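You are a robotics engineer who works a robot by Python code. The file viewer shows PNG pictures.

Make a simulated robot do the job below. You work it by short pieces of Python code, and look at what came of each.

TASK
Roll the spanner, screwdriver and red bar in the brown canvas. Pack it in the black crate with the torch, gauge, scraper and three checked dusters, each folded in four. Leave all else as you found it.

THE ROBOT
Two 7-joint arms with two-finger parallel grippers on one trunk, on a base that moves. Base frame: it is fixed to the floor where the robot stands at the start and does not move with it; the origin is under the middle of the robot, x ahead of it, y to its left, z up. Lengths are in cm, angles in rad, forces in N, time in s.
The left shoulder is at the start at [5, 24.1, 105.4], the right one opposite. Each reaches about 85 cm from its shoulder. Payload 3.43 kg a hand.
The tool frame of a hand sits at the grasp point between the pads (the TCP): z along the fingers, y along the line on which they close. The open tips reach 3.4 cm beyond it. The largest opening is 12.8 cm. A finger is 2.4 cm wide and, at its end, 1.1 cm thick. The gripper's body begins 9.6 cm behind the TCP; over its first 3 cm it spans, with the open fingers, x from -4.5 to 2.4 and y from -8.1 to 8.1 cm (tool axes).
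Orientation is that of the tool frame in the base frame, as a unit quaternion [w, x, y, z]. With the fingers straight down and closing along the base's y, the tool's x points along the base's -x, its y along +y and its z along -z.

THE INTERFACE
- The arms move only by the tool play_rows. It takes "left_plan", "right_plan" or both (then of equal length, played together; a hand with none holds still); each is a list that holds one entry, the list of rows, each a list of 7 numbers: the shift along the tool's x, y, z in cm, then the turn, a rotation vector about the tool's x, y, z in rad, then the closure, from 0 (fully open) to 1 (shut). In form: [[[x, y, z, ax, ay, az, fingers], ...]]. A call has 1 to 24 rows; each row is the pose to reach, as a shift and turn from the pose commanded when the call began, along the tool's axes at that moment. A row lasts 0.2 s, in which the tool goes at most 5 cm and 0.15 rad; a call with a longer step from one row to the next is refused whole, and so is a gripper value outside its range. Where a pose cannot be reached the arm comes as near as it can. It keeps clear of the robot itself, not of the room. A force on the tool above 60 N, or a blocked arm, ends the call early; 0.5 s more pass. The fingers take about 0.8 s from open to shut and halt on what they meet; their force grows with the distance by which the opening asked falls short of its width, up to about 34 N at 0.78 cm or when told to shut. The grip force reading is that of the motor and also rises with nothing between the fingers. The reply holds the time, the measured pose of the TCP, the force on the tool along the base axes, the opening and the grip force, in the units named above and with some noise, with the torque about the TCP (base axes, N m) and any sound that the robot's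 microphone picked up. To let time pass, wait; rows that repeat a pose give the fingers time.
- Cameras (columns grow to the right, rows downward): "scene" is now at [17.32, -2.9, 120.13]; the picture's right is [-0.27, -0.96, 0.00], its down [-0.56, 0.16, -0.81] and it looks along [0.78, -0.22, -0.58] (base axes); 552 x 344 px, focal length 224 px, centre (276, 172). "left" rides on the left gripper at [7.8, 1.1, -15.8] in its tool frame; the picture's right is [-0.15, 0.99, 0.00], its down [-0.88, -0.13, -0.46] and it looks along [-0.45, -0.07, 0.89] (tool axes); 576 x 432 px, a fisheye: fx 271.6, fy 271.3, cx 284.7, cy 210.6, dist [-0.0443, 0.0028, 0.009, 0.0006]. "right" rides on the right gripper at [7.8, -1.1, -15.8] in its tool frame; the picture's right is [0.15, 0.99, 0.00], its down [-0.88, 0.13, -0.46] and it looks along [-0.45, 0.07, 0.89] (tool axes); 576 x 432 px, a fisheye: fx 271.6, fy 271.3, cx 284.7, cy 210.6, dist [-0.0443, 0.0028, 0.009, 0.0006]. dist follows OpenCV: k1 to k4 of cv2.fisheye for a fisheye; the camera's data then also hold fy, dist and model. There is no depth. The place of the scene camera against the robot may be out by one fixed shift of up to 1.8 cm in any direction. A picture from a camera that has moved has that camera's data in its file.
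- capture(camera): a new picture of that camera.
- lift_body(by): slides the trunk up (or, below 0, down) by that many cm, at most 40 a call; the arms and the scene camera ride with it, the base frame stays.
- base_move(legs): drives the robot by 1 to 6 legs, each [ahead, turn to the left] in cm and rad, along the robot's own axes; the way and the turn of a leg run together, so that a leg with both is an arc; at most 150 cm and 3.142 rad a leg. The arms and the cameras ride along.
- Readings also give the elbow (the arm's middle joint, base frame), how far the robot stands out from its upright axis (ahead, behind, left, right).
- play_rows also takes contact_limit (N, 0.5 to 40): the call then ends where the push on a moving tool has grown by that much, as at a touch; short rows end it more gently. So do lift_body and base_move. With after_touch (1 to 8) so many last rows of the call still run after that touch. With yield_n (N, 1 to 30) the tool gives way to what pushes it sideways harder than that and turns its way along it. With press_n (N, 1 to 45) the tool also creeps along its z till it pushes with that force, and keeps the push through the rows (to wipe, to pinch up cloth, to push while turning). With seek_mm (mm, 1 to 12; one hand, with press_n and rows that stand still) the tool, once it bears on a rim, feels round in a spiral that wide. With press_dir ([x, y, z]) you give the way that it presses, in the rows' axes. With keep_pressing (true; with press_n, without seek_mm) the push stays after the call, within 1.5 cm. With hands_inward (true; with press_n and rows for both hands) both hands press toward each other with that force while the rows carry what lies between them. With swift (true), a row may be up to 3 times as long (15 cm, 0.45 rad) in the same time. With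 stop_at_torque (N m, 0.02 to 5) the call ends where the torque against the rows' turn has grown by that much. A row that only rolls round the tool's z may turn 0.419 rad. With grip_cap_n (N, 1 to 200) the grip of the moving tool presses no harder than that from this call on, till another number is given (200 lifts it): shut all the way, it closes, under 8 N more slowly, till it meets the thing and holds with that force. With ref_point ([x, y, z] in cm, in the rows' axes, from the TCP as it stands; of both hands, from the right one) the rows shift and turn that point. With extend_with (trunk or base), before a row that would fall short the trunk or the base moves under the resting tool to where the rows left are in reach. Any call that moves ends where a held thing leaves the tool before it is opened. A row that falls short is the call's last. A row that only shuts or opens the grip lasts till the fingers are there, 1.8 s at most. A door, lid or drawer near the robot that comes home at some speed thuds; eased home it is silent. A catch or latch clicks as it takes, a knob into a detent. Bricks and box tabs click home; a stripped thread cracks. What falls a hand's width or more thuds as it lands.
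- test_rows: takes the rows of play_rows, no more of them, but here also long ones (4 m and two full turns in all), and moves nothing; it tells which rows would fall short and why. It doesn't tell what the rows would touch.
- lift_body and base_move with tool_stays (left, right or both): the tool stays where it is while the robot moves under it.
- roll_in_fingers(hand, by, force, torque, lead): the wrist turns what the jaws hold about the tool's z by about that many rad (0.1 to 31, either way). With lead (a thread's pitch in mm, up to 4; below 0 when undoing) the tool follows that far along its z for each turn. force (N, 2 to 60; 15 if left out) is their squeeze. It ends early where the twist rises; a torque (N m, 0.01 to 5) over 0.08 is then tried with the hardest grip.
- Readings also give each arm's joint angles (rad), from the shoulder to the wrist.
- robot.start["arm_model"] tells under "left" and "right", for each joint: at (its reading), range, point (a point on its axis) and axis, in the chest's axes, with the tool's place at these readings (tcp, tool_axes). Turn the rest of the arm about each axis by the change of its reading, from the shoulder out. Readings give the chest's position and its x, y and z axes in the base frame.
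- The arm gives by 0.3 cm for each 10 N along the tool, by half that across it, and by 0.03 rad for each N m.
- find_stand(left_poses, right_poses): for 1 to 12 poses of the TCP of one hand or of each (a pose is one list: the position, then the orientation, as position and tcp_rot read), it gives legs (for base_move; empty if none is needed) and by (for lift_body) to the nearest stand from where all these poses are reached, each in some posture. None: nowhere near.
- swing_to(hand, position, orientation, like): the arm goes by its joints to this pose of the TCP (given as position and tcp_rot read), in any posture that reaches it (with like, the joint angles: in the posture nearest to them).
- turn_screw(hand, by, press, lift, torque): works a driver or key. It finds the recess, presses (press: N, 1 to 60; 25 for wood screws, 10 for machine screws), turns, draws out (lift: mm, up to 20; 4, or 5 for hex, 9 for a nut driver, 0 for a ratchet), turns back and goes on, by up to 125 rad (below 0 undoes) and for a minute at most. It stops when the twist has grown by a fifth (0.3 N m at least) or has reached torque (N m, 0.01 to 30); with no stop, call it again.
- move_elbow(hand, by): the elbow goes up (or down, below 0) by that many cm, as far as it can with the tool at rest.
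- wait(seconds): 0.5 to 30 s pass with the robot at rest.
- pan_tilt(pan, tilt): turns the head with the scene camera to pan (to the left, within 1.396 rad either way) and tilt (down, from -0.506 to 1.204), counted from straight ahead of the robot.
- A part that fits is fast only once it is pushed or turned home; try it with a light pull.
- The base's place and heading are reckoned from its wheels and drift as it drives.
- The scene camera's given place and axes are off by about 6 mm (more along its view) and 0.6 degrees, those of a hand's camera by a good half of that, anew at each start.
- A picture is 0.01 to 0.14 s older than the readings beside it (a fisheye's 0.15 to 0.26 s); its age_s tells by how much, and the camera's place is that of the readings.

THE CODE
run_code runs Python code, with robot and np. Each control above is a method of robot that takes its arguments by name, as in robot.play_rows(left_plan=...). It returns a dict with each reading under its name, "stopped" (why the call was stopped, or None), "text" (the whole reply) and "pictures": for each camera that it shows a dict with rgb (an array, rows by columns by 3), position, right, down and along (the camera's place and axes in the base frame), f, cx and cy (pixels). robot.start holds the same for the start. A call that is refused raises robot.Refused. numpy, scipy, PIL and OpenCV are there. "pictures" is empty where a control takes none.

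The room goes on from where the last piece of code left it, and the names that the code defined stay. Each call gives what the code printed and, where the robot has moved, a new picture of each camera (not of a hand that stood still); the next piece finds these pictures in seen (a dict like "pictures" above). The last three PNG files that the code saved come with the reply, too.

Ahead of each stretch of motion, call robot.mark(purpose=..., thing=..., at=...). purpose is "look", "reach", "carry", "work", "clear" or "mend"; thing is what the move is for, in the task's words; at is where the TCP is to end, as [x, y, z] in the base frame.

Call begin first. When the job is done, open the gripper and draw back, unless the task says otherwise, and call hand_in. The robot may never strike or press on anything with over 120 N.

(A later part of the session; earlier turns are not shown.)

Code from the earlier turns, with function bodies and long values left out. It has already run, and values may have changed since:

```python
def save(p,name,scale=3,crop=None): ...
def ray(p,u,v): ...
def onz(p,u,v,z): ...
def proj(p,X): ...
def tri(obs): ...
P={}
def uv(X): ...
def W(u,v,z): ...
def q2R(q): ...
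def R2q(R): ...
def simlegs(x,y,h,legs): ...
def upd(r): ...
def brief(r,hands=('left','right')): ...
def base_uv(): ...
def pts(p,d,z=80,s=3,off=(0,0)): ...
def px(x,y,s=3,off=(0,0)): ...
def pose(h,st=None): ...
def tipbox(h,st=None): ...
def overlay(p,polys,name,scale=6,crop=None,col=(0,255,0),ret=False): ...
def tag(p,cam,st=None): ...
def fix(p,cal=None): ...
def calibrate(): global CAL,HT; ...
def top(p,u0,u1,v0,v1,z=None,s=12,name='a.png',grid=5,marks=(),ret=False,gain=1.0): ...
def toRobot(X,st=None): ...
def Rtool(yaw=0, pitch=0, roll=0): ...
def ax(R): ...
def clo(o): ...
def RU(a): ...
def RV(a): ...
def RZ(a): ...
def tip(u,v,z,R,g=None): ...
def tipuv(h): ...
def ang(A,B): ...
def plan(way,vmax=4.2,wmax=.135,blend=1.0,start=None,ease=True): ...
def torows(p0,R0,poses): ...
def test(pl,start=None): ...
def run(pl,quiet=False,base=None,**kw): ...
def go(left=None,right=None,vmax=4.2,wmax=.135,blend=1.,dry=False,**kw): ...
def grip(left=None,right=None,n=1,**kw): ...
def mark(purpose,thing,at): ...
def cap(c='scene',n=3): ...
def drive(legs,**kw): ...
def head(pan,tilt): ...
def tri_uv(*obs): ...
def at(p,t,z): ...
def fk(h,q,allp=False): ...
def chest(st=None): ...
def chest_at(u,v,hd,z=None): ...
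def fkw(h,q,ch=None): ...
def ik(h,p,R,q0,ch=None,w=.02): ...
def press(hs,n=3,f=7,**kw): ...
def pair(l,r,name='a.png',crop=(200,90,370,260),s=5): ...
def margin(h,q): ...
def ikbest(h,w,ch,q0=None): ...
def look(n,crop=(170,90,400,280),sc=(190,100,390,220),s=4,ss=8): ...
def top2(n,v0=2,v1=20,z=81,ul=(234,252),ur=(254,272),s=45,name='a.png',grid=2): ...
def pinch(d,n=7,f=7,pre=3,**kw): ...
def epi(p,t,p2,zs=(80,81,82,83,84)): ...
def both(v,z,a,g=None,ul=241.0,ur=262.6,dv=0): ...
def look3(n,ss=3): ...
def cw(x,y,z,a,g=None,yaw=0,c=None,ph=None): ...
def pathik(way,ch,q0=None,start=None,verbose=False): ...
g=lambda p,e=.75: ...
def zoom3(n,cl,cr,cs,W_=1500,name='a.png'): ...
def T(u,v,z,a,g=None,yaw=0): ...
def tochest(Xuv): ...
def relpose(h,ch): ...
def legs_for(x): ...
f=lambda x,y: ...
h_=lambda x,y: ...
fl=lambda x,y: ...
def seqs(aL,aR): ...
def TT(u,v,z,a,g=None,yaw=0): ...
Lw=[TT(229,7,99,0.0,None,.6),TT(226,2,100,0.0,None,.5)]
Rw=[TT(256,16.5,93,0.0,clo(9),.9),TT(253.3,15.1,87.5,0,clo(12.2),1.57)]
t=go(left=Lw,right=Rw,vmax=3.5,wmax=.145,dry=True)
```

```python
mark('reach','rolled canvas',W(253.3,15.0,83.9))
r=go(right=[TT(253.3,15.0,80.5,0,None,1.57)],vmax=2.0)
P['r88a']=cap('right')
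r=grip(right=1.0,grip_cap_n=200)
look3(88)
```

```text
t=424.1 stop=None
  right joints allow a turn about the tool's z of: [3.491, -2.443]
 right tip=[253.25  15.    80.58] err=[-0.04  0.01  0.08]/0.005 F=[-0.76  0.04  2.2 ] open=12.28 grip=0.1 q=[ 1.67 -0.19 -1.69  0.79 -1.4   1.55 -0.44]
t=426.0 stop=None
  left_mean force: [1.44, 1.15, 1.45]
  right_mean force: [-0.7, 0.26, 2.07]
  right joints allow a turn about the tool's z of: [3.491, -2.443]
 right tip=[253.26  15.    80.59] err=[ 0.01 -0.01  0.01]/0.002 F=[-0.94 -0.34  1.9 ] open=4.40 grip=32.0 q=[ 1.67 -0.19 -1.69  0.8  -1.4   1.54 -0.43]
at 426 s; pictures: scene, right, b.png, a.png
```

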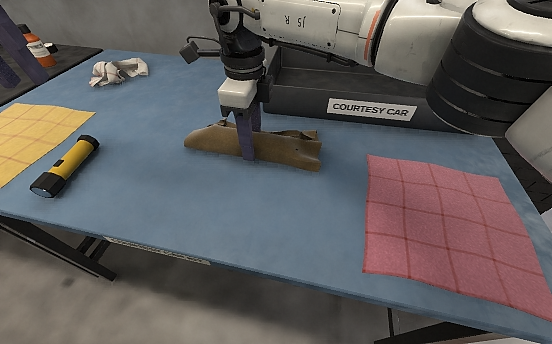

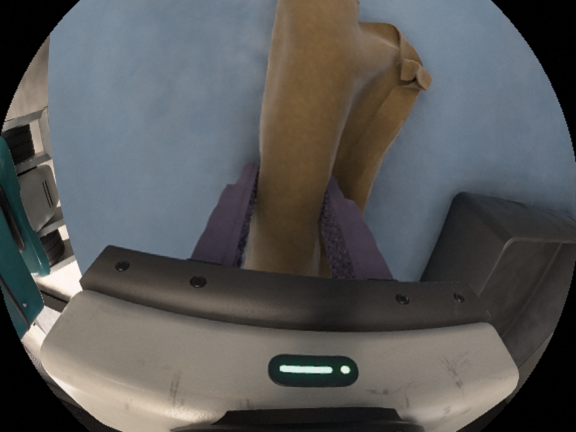

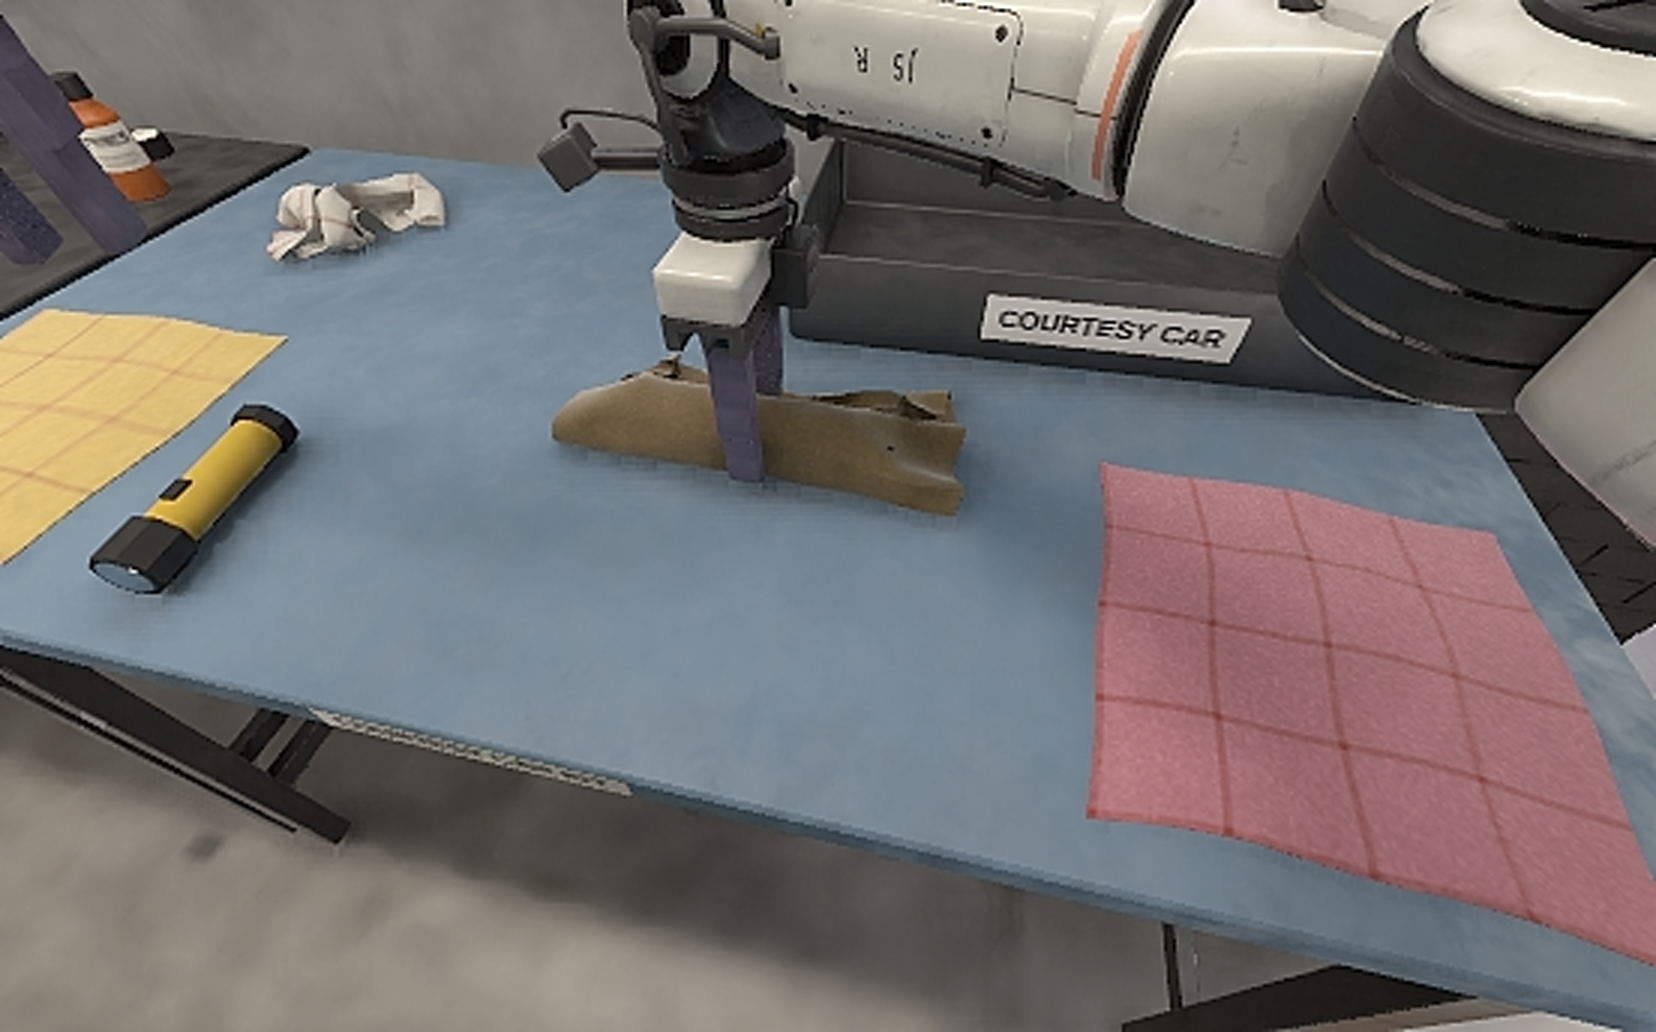

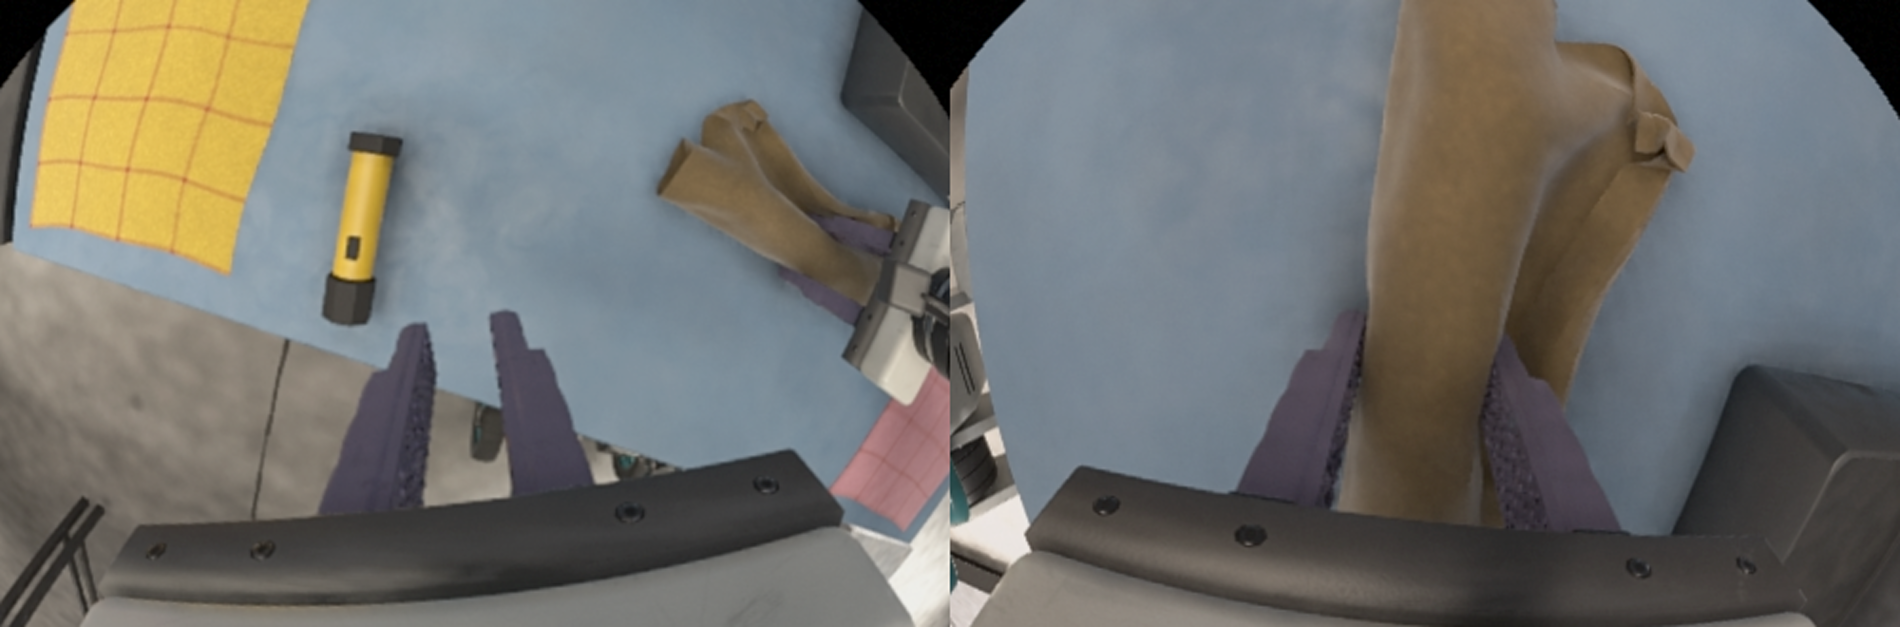

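```python
mark('carry','rolled canvas',W(253.3,15.0,86.6))
r=go(right=[TT(253.3,15.0,83.2,0,None,1.57)],vmax=.9)
look3(89)
```

```text
t=427.4 stop=None
  right joints allow a turn about the tool's z of: [3.491, -2.443]
 right tip=[253.33  15.05  83.13] err=[ 0.04  0.06 -0.07]/0.005 F=[-0.45 -1.12 -3.9 ] open=4.40 grip=32.3 q=[ 1.72 -0.2  -1.66  0.77 -1.38  1.59 -0.45]
at 427 s; pictures: scene, right, b.png, a.png
```

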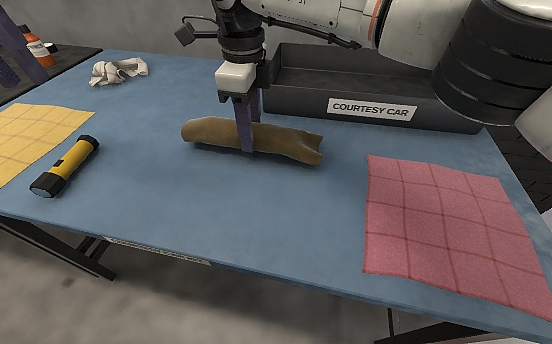

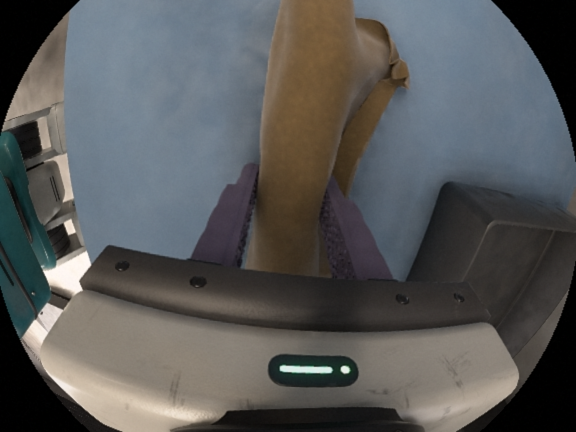

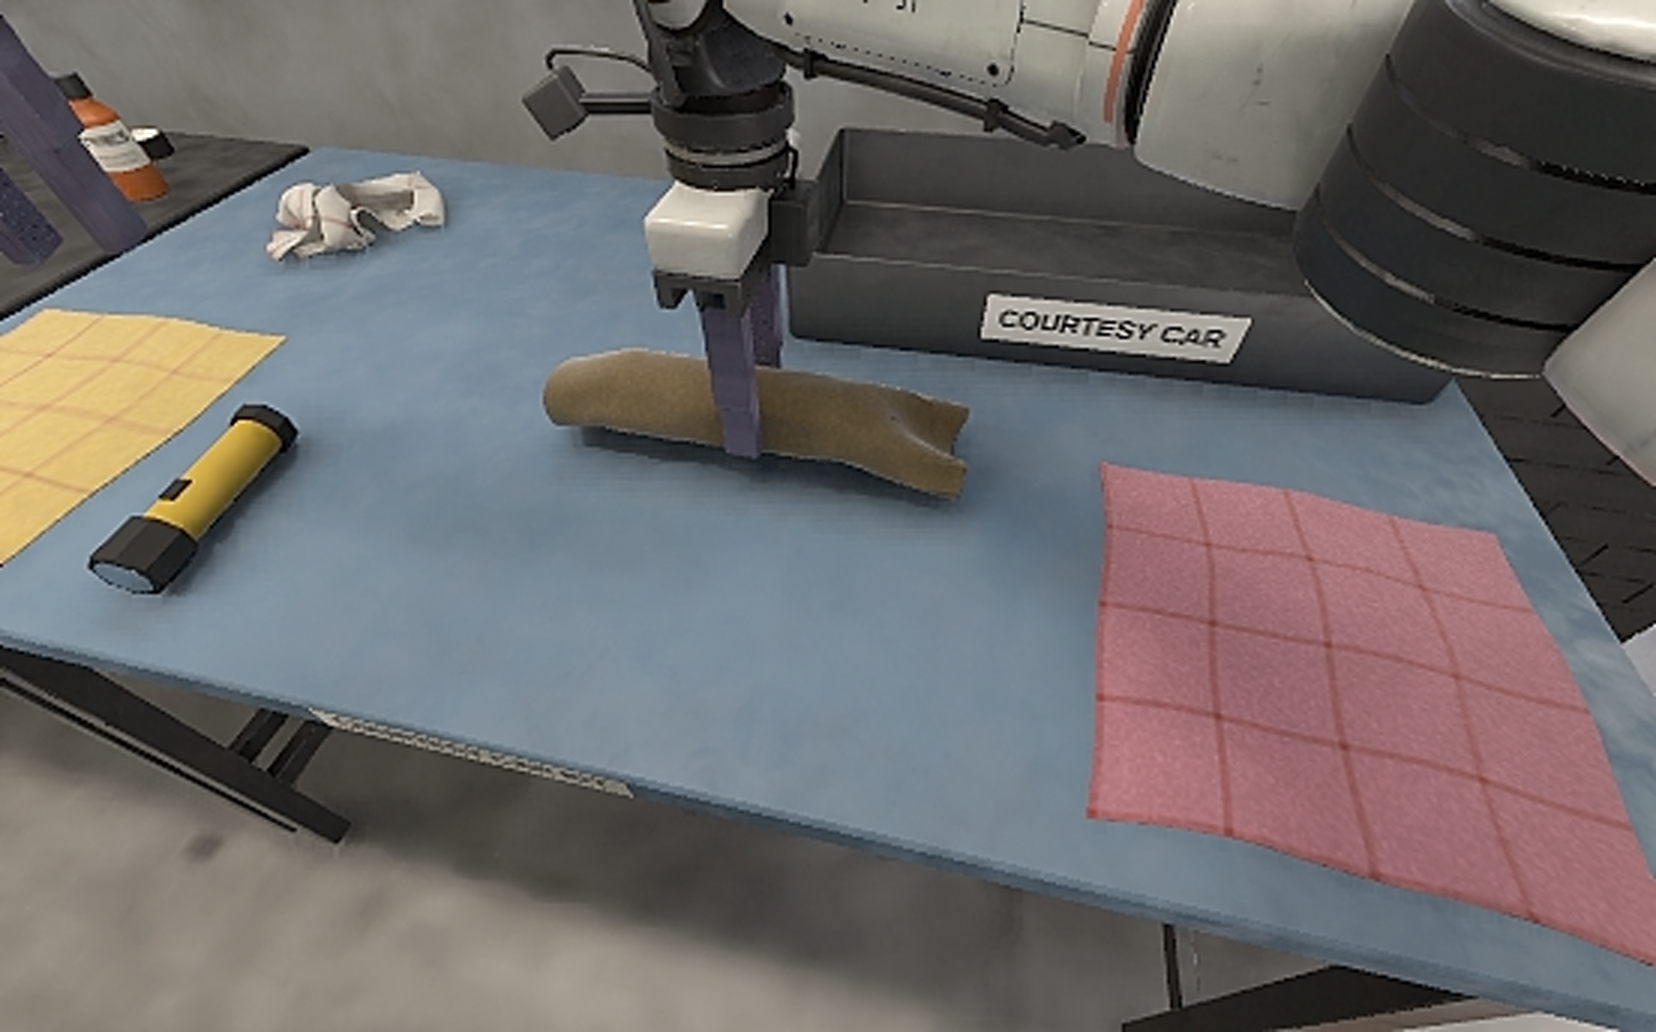

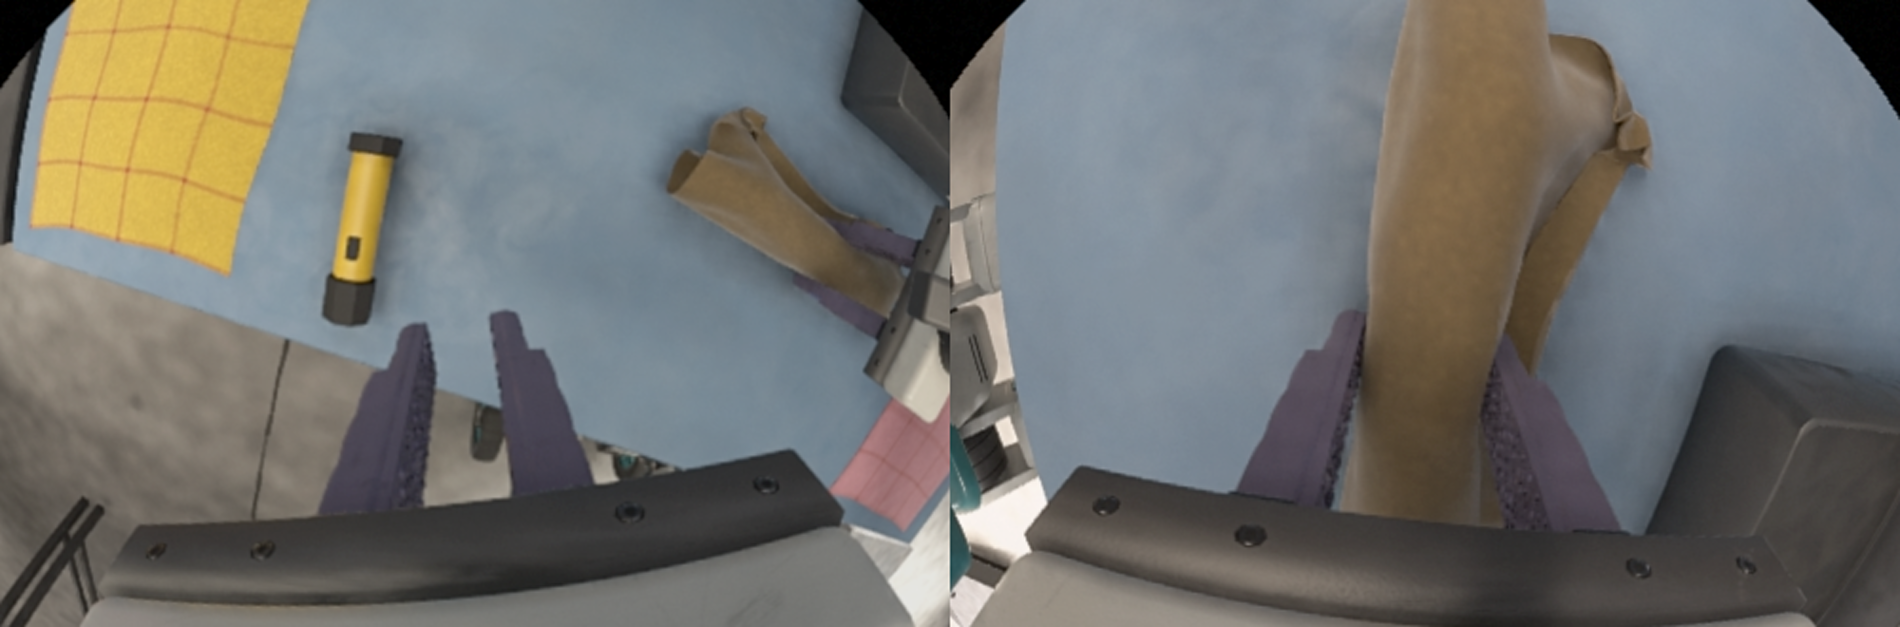

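```python
mark('carry','rolled canvas',W(272,22,99))
r=go(right=[TT(254,15.5,88,0,None,1.57),TT(262,19,94.5,0,None,1.57),TT(272,22,95.5,0,None,1.57)],vmax=2.2)
look3(90)
print(simlegs([[3.3,.57]]))
```

```text
t=431.3 stop=None
  right joints allow a turn about the tool's z of: [3.84, -2.269]
 right tip=[271.84  21.98  95.63] err=[-0.15 -0.03  0.13]/0.009 F=[-2.93 -0.42 -3.  ] open=4.40 grip=31.2 q=[ 1.9   0.24 -1.59  0.92 -1.35  1.81 -0.71]
Traceback (most recent call last):
  File "code149", line 5, in <module>
    print(simlegs([[3.3,.57]]))
          ~~~~~~~^^^^^^^^^^^^^
TypeError: simlegs() missing 3 required positional arguments: 'y', 'h', and 'legs'
at 433 s; pictures: scene, right, b.png, a.png
```

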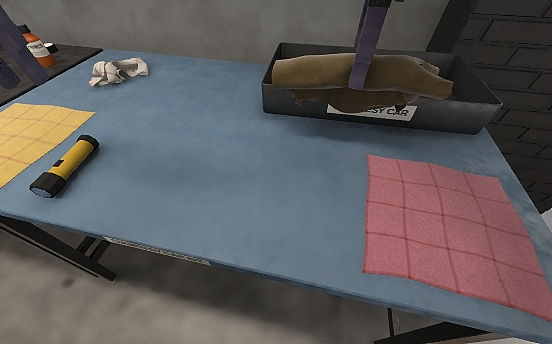

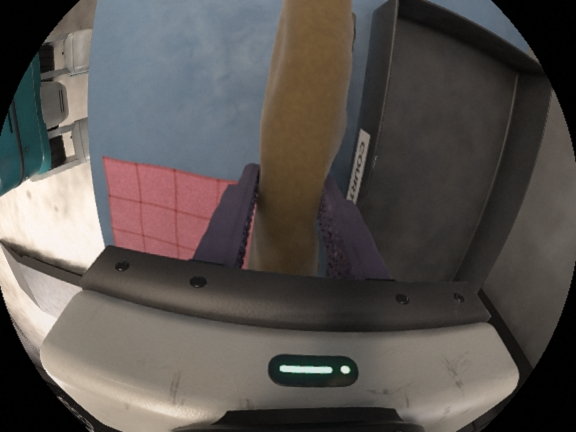

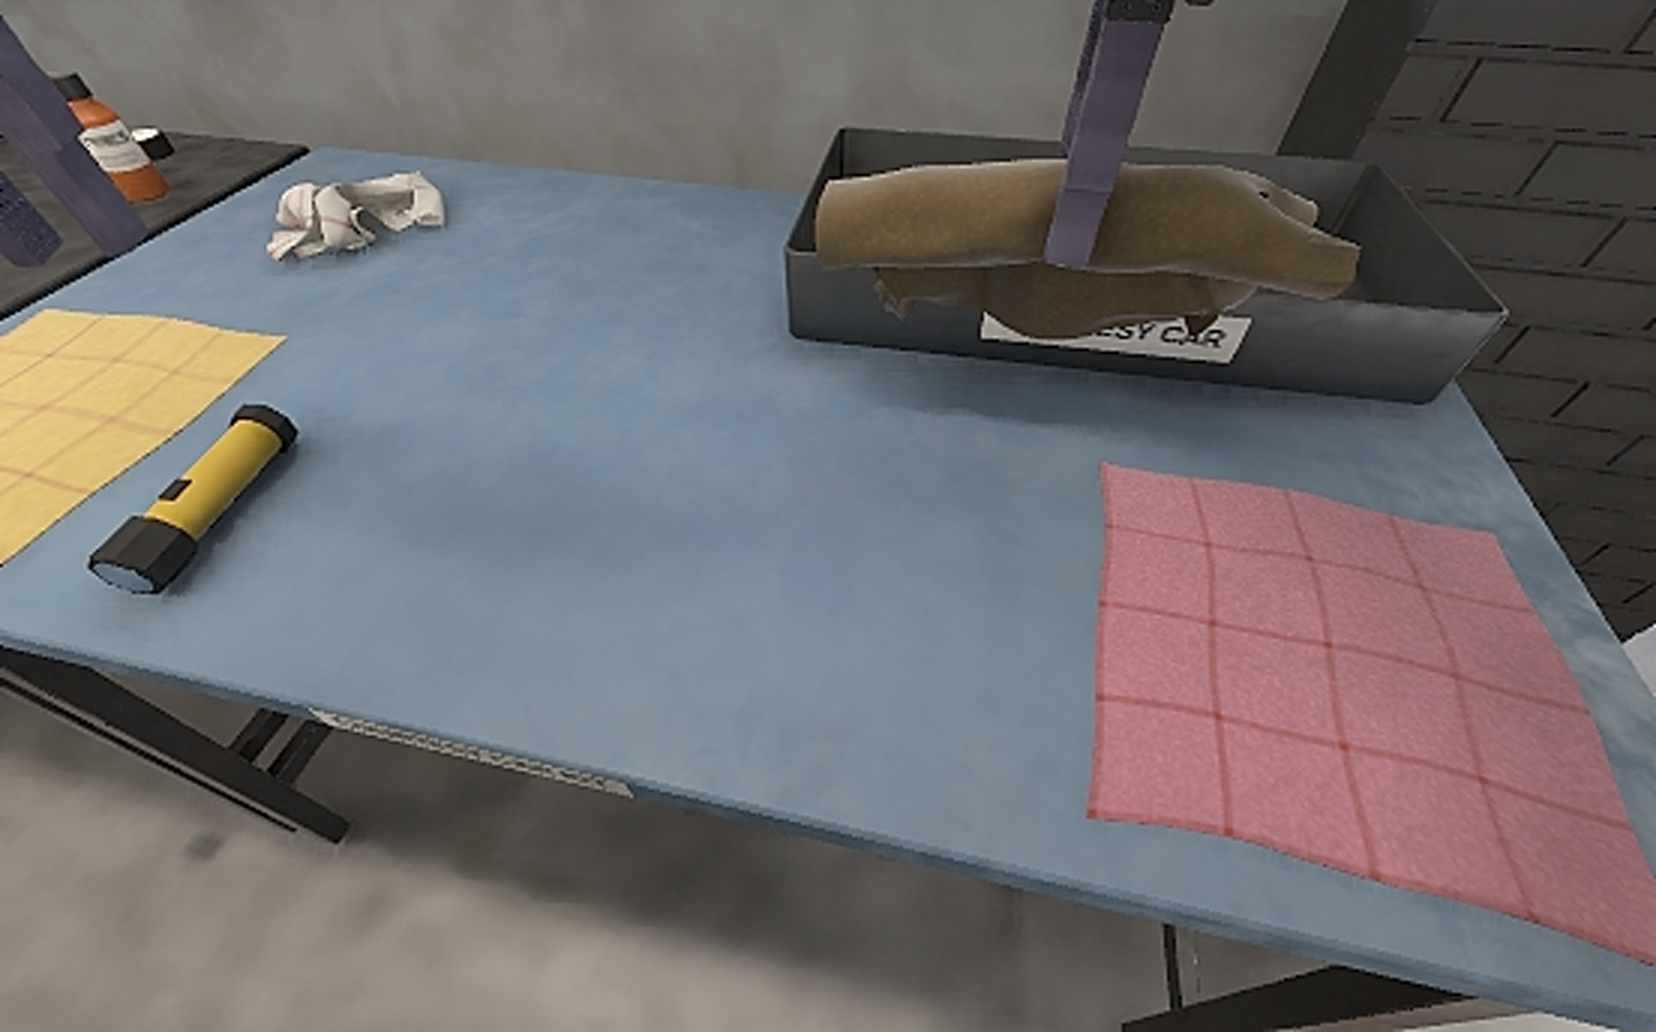

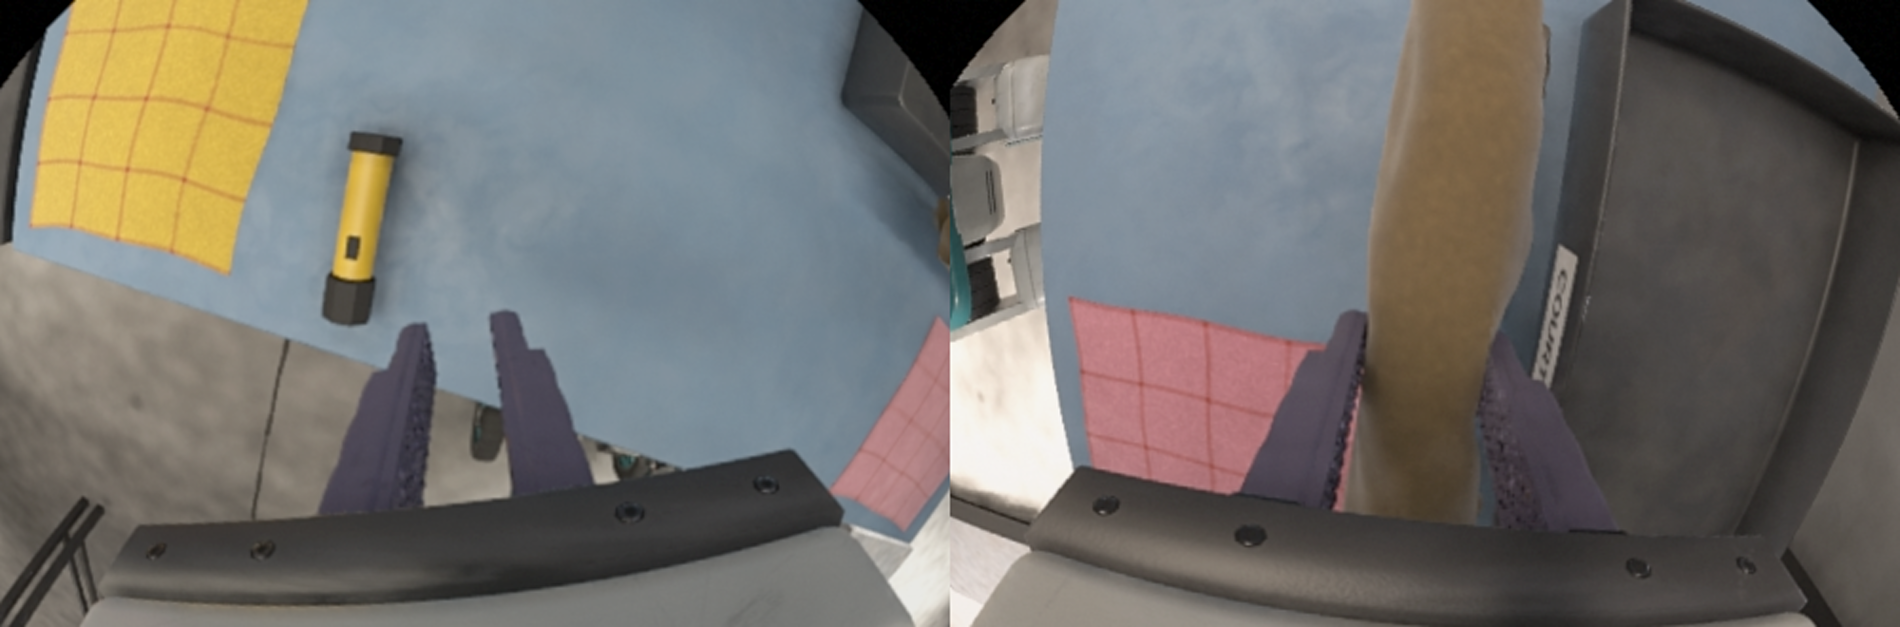

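```python
mark('carry','rolled canvas',W(272,22,99))
r=drive([[3.4,.57]],tool_stays='right')
head(-.65,.75)
print(tipuv('right'),tipuv('left'))
look3(91)
```

```text
t=438.6 stop=None
base [267.68 -33.14   2.29] [54.0, 28.0, 56.0, 59.0]
[272.31  21.91  95.66] [210.69 -23.89  99.96]
at 440 s; pictures: scene, right, left, b.png, a.png
```

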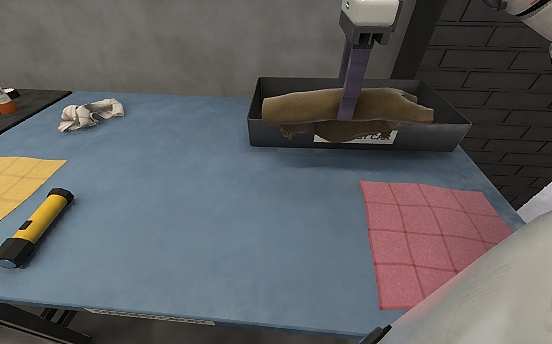

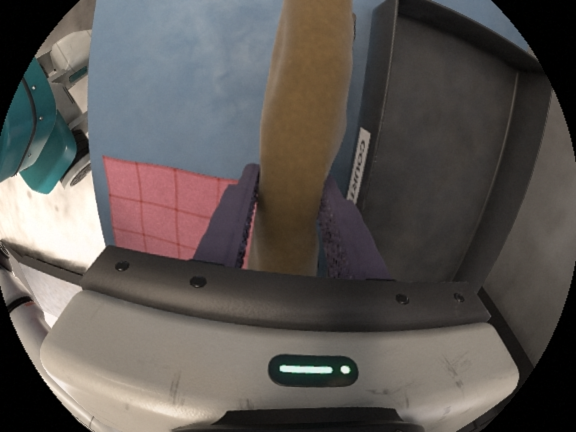

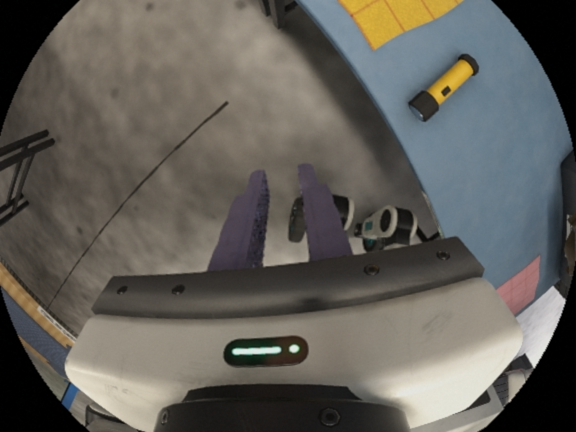

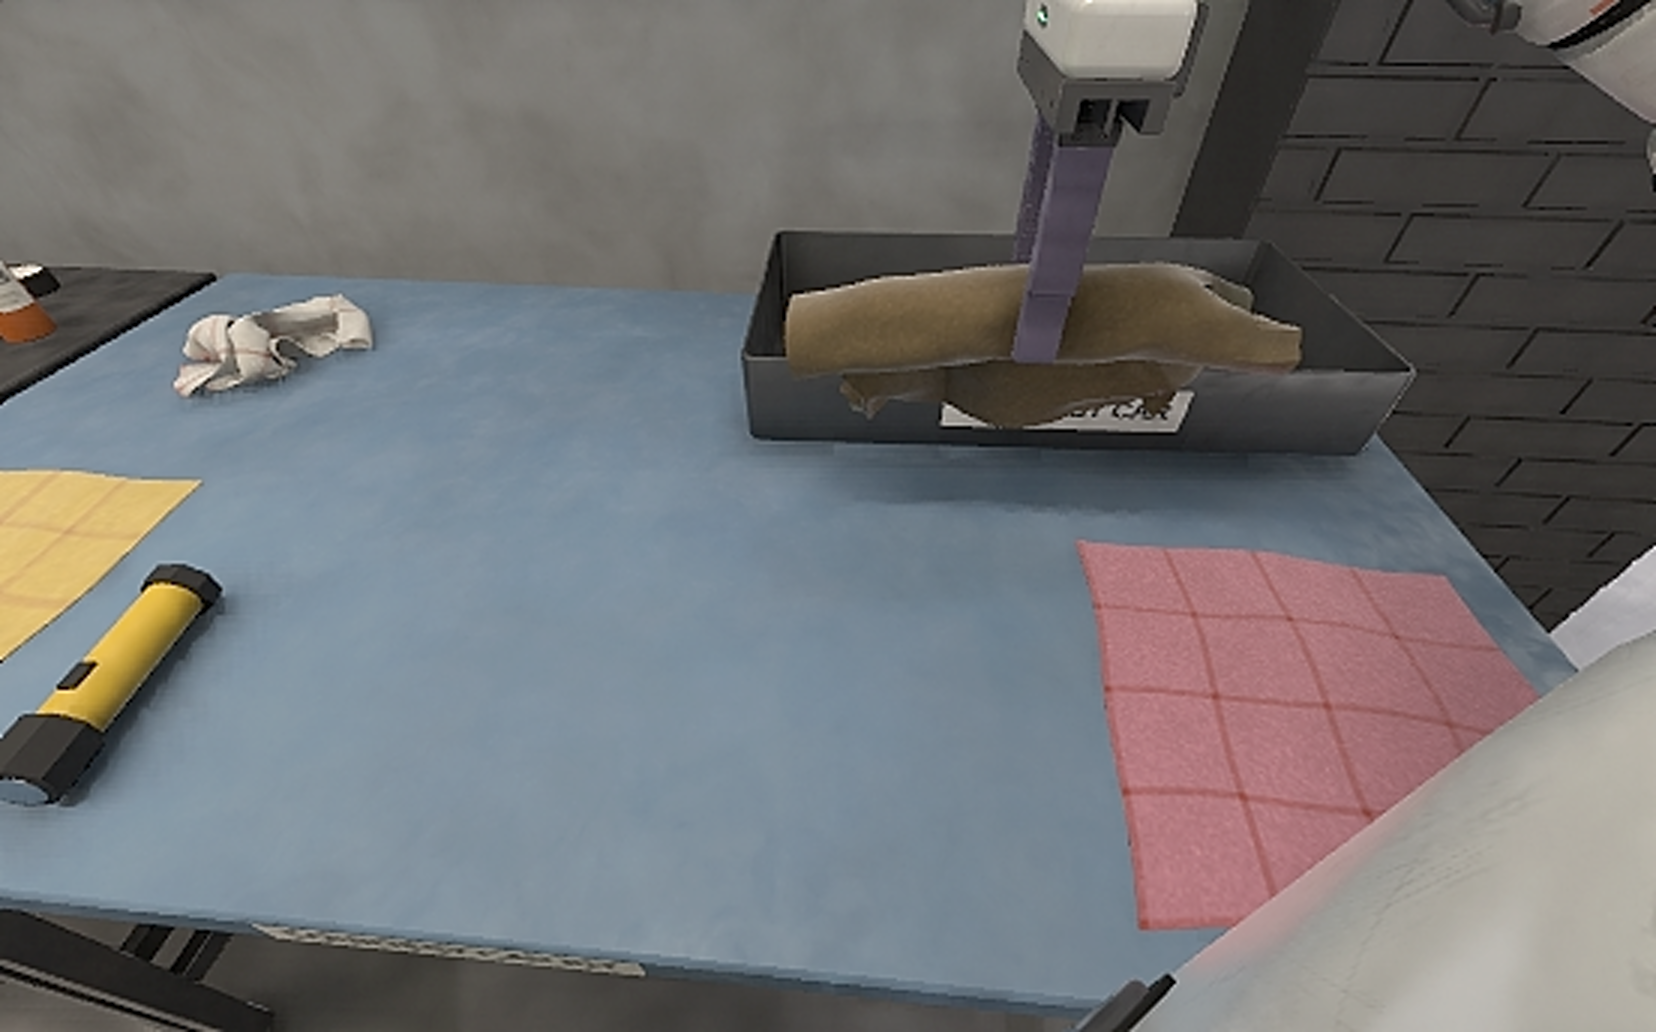

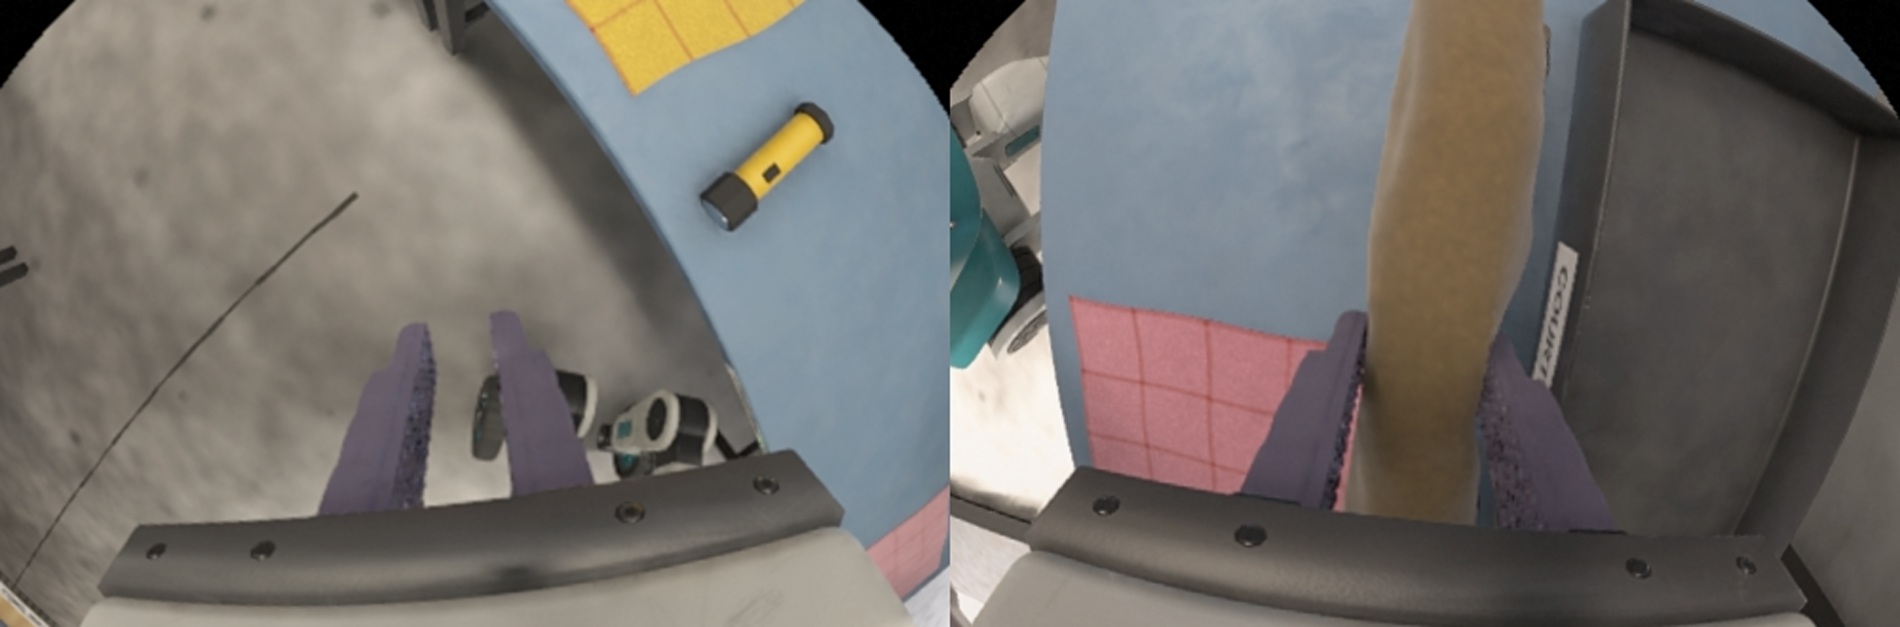

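```python
s=P['s91']
for nm,b in (('fl',(743,356)),('fr',(1414,371)),('br',(1264,240)),('bl',(778,232))):
    print(nm,np.round(at(s,px(*b,3,(0,0)),88.2),2))
rr=P['r91']
print('floor bl',np.round(at(rr,(40+(1858-950)/1.9,138/1.9),80.4),2),'floor br',np.round(at(rr,(40+(1738-950)/1.9,530/1.9),80.4),2))
ya=1.57+.04
A=[TT(279,32,97.5,0.02,None,ya),TT(286.5,40,96,0.05,None,ya),TT(286.5,41,88,0.05,None,ya)]
B=[TT(286.5,44.5,85.0,.08,None,ya),TT(286.3,49,82.7,.16,None,ya),TT(286.2,52,81.7,.2,None,ya)]
go(right=A+B,vmax=3.5,dry=True)
print(tri_uv((P['s90'],px(1060,338,3,(0,0))),(P['s91'],px(1008,428,3,(0,0)))))
```

```text
fl [252.69  31.31  88.2 ]
fr [306.47  33.5   88.2 ]
br [305.3   60.94  88.2 ]
bl [251.9  58.6  88.2]
floor bl [251.99  57.57  80.4 ] floor br [293.78  60.2   80.4 ]
14 rows; every row is in reach
(array([274.04,  26.24,  85.96]), array([0.07, 0.07]))
at 440 s; pictures: scene
```

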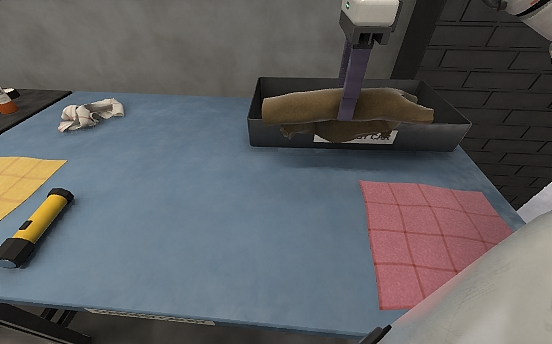

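```python
for vv,a in ((52,.1),(52,.14),(53,.16),(53,.2),(54,.22)):
    B=[TT(287,45,85.0,.06,None,ya),TT(286.8,vv-3,82.7,a-.04,None,ya),TT(286.7,vv,81.5,a,None,ya)]
    print(vv,a,end=' ');t=go(right=A+B,vmax=4,dry=True)
```

```text
52 0.1 13 rows; right hand would fall short: row 12, 13 (row 12: joint 4 at its end (1 is at the shoulder); short by 2.1 cm and 0.017 rad; no clear posture reaches the last pose from here; it does with the base 10.0 cm ahead and 0.0 to the left; it does with the tool turned by [0.506, -0.157, 0.0] rad about the base axes; with extend_with the robot looks for a place from which the rows are in reach)
52 0.14 13 rows; right hand would fall short: row 12, 13 (row 12: the arm is stretched; short by 0.7 cm and 0.0 rad; no clear posture reaches the last pose from here; it does with the base 10.0 cm ahead and 0.0 to the left; it does with the tool turned by [0.244, -0.087, 0.0] rad about the base axes; with extend_with the robot looks for a place from which the rows are in reach)
53 0.16 13 rows; right hand would fall short: row 12, 13 (row 12: the arm is stretched; short by 1.5 cm and 0.017 rad; no clear posture reaches the last pose from here; it does with the base 10.0 cm ahead and 0.0 to the left; it does with the tool turned by [0.244, -0.087, 0.0] rad about the base axes; with extend_with the robot looks for a place from which the rows are in reach)
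53 0.2 13 rows; right hand would fall short: row 13 (row 13: the arm is stretched; short by 0.9 cm and 0.017 rad; no clear posture reaches the last pose from here; it does with the base 10.0 cm ahead and 0.0 to the left; it does with the tool turned by [0.244, -0.087, 0.0] rad about the base axes; with extend_with the robot looks for a place from which the rows are in reach)
54 0.22 13 rows; right hand would fall short: row 12, 13 (row 12: joint 4 at its end (1 is at the shoulder); short by 0.6 cm and 0.0 rad; no clear posture reaches the last pose from here; it does with the base 10.0 cm ahead and 0.0 to the left; it does with the tool turned by [0.244, -0.087, 0.0] rad about the base axes; with extend_with the robot looks for a place from which the rows are in reach)
at 440 s; pictures: scene
```

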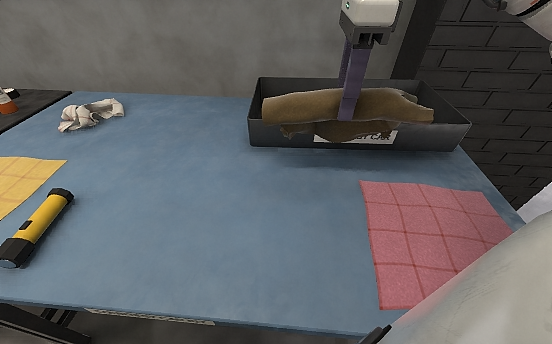

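```python
A=[TT(279,31,98,0.02,None,ya),TT(286.8,39.5,96.5,0.03,None,ya),TT(287,40.5,88.3,0.03,None,ya)]
mark('carry','rolled canvas',W(287,40.5,91.7))
r=go(right=A,vmax=2.4)
look3(92)
```

```text
t=443.9 stop=None
  right joints allow a turn about the tool's z of: [4.014, -1.745]
 right tip=[286.98  40.55  88.27] err=[-0.02  0.04 -0.03]/0.003 F=[-0.61 -2.13 -3.8 ] open=4.24 grip=32.8 q=[ 2.    1.3  -1.8   1.06 -1.58  1.76 -1.15]
at 444 s; pictures: scene, right, b.png, a.png
```

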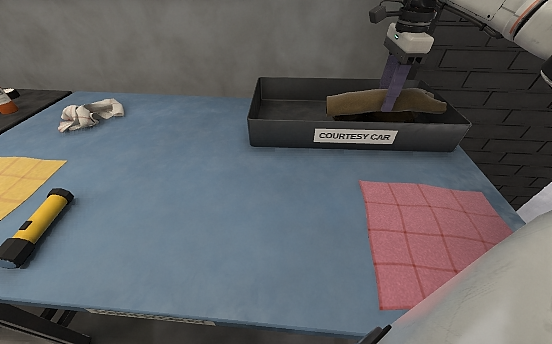

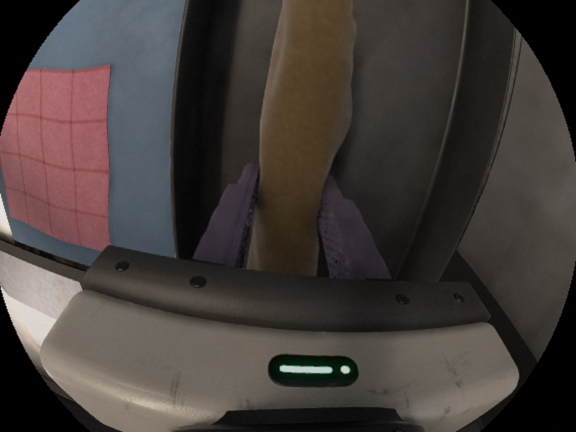

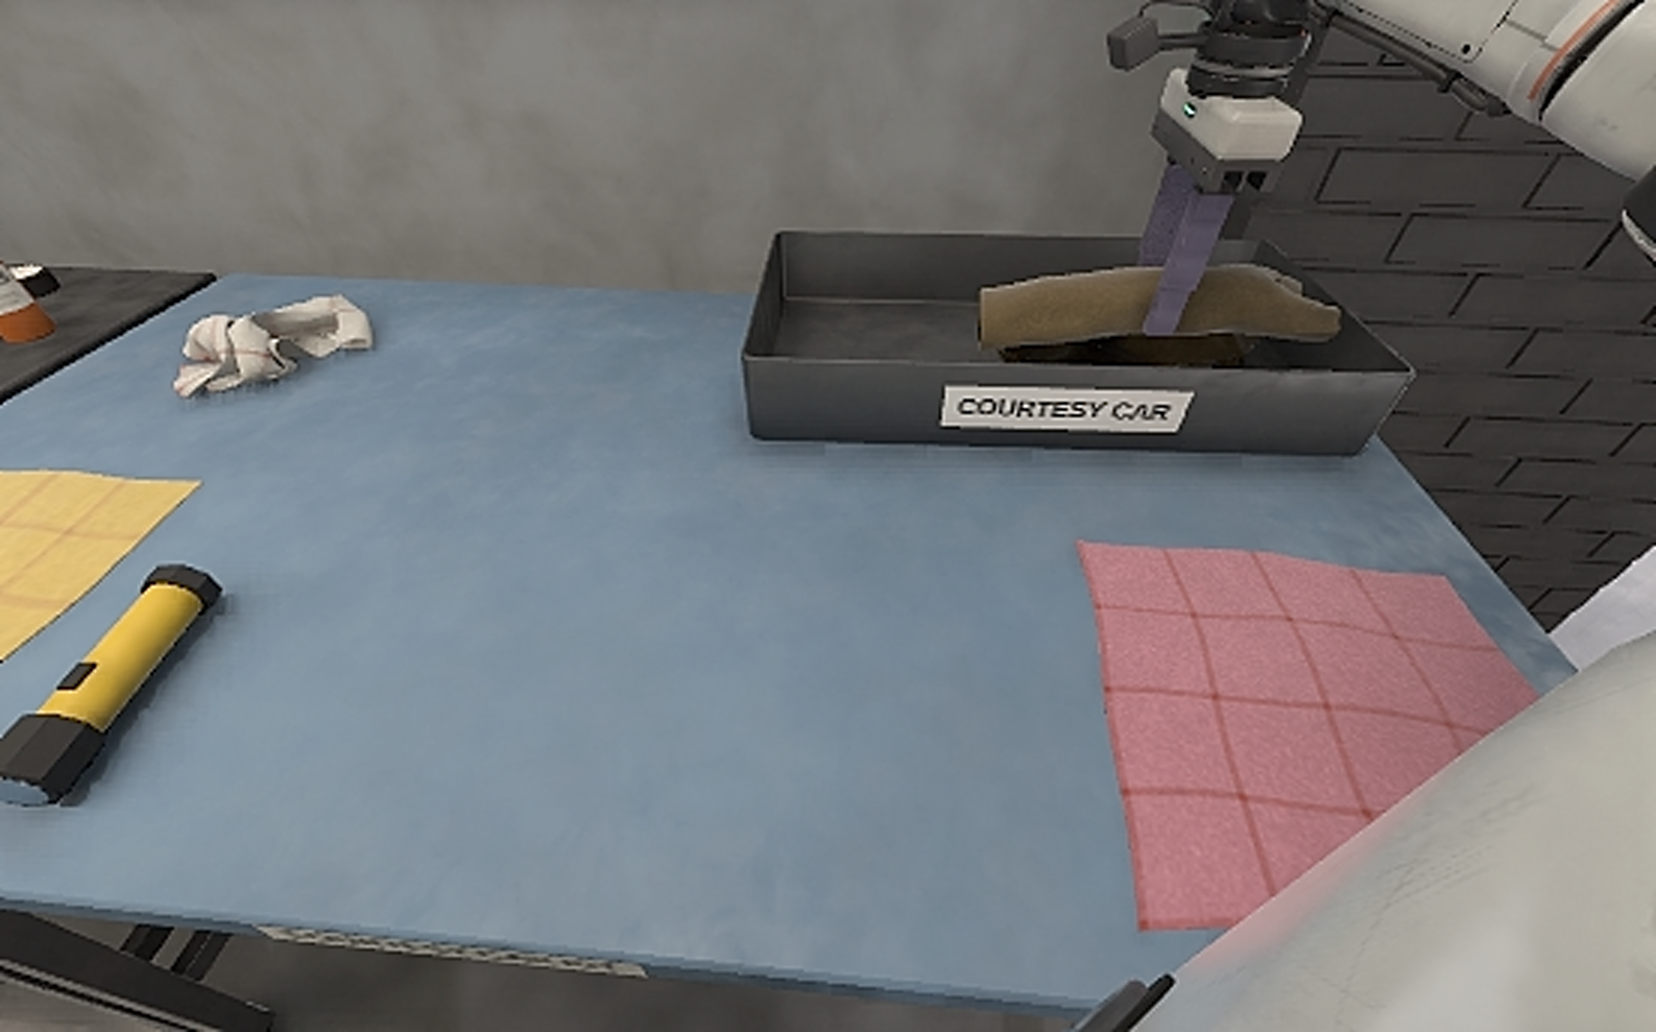

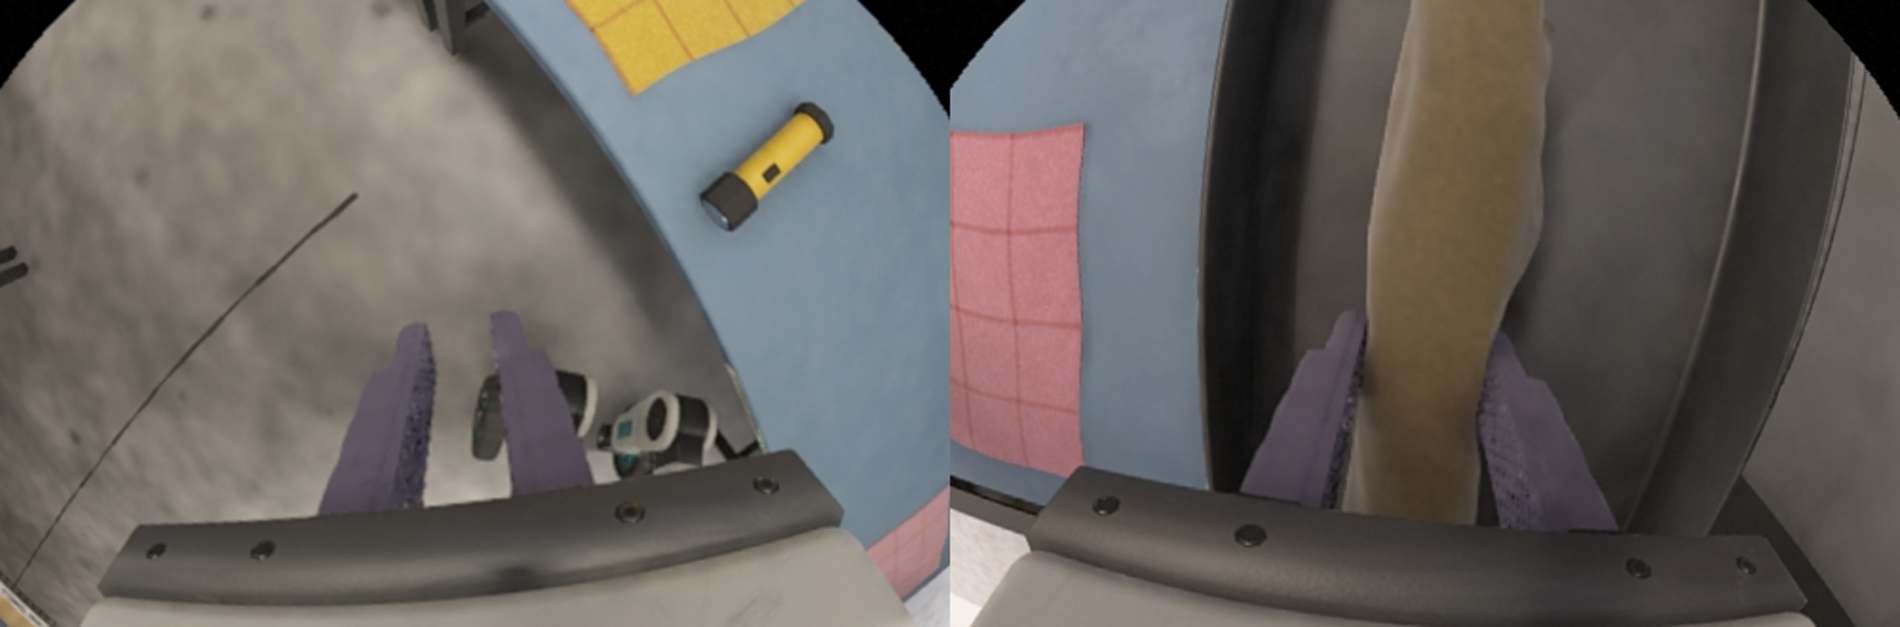

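```python
B=[TT(287,42.3,86.0,.04,None,ya),TT(286.9,45.3,84.0,.07,None,ya),TT(286.8,49,82.6,.15,None,ya),TT(286.7,51.8,81.9,.2,None,ya)]
t=go(right=B,vmax=1.5,dry=True)
if 'short' not in t['text']:
    mark('carry','rolled canvas',W(286.7,51.2,84.8))
    r=go(right=B,vmax=1.5)
look3(93)
```

```text
11 rows; every row is in reach
t=447.3 stop=None
  right joints allow a turn about the tool's z of: [4.363, -1.396]
 right tip=[286.68  51.76  81.89] err=[-0.03 -0.04 -0.01]/0.003 F=[-2.64 -1.81 -2.3 ] open=4.24 grip=32.8 q=[ 1.73  0.99 -1.85  0.43 -1.43  1.39 -1.46]
at 447 s; pictures: scene, right, b.png, a.png
```

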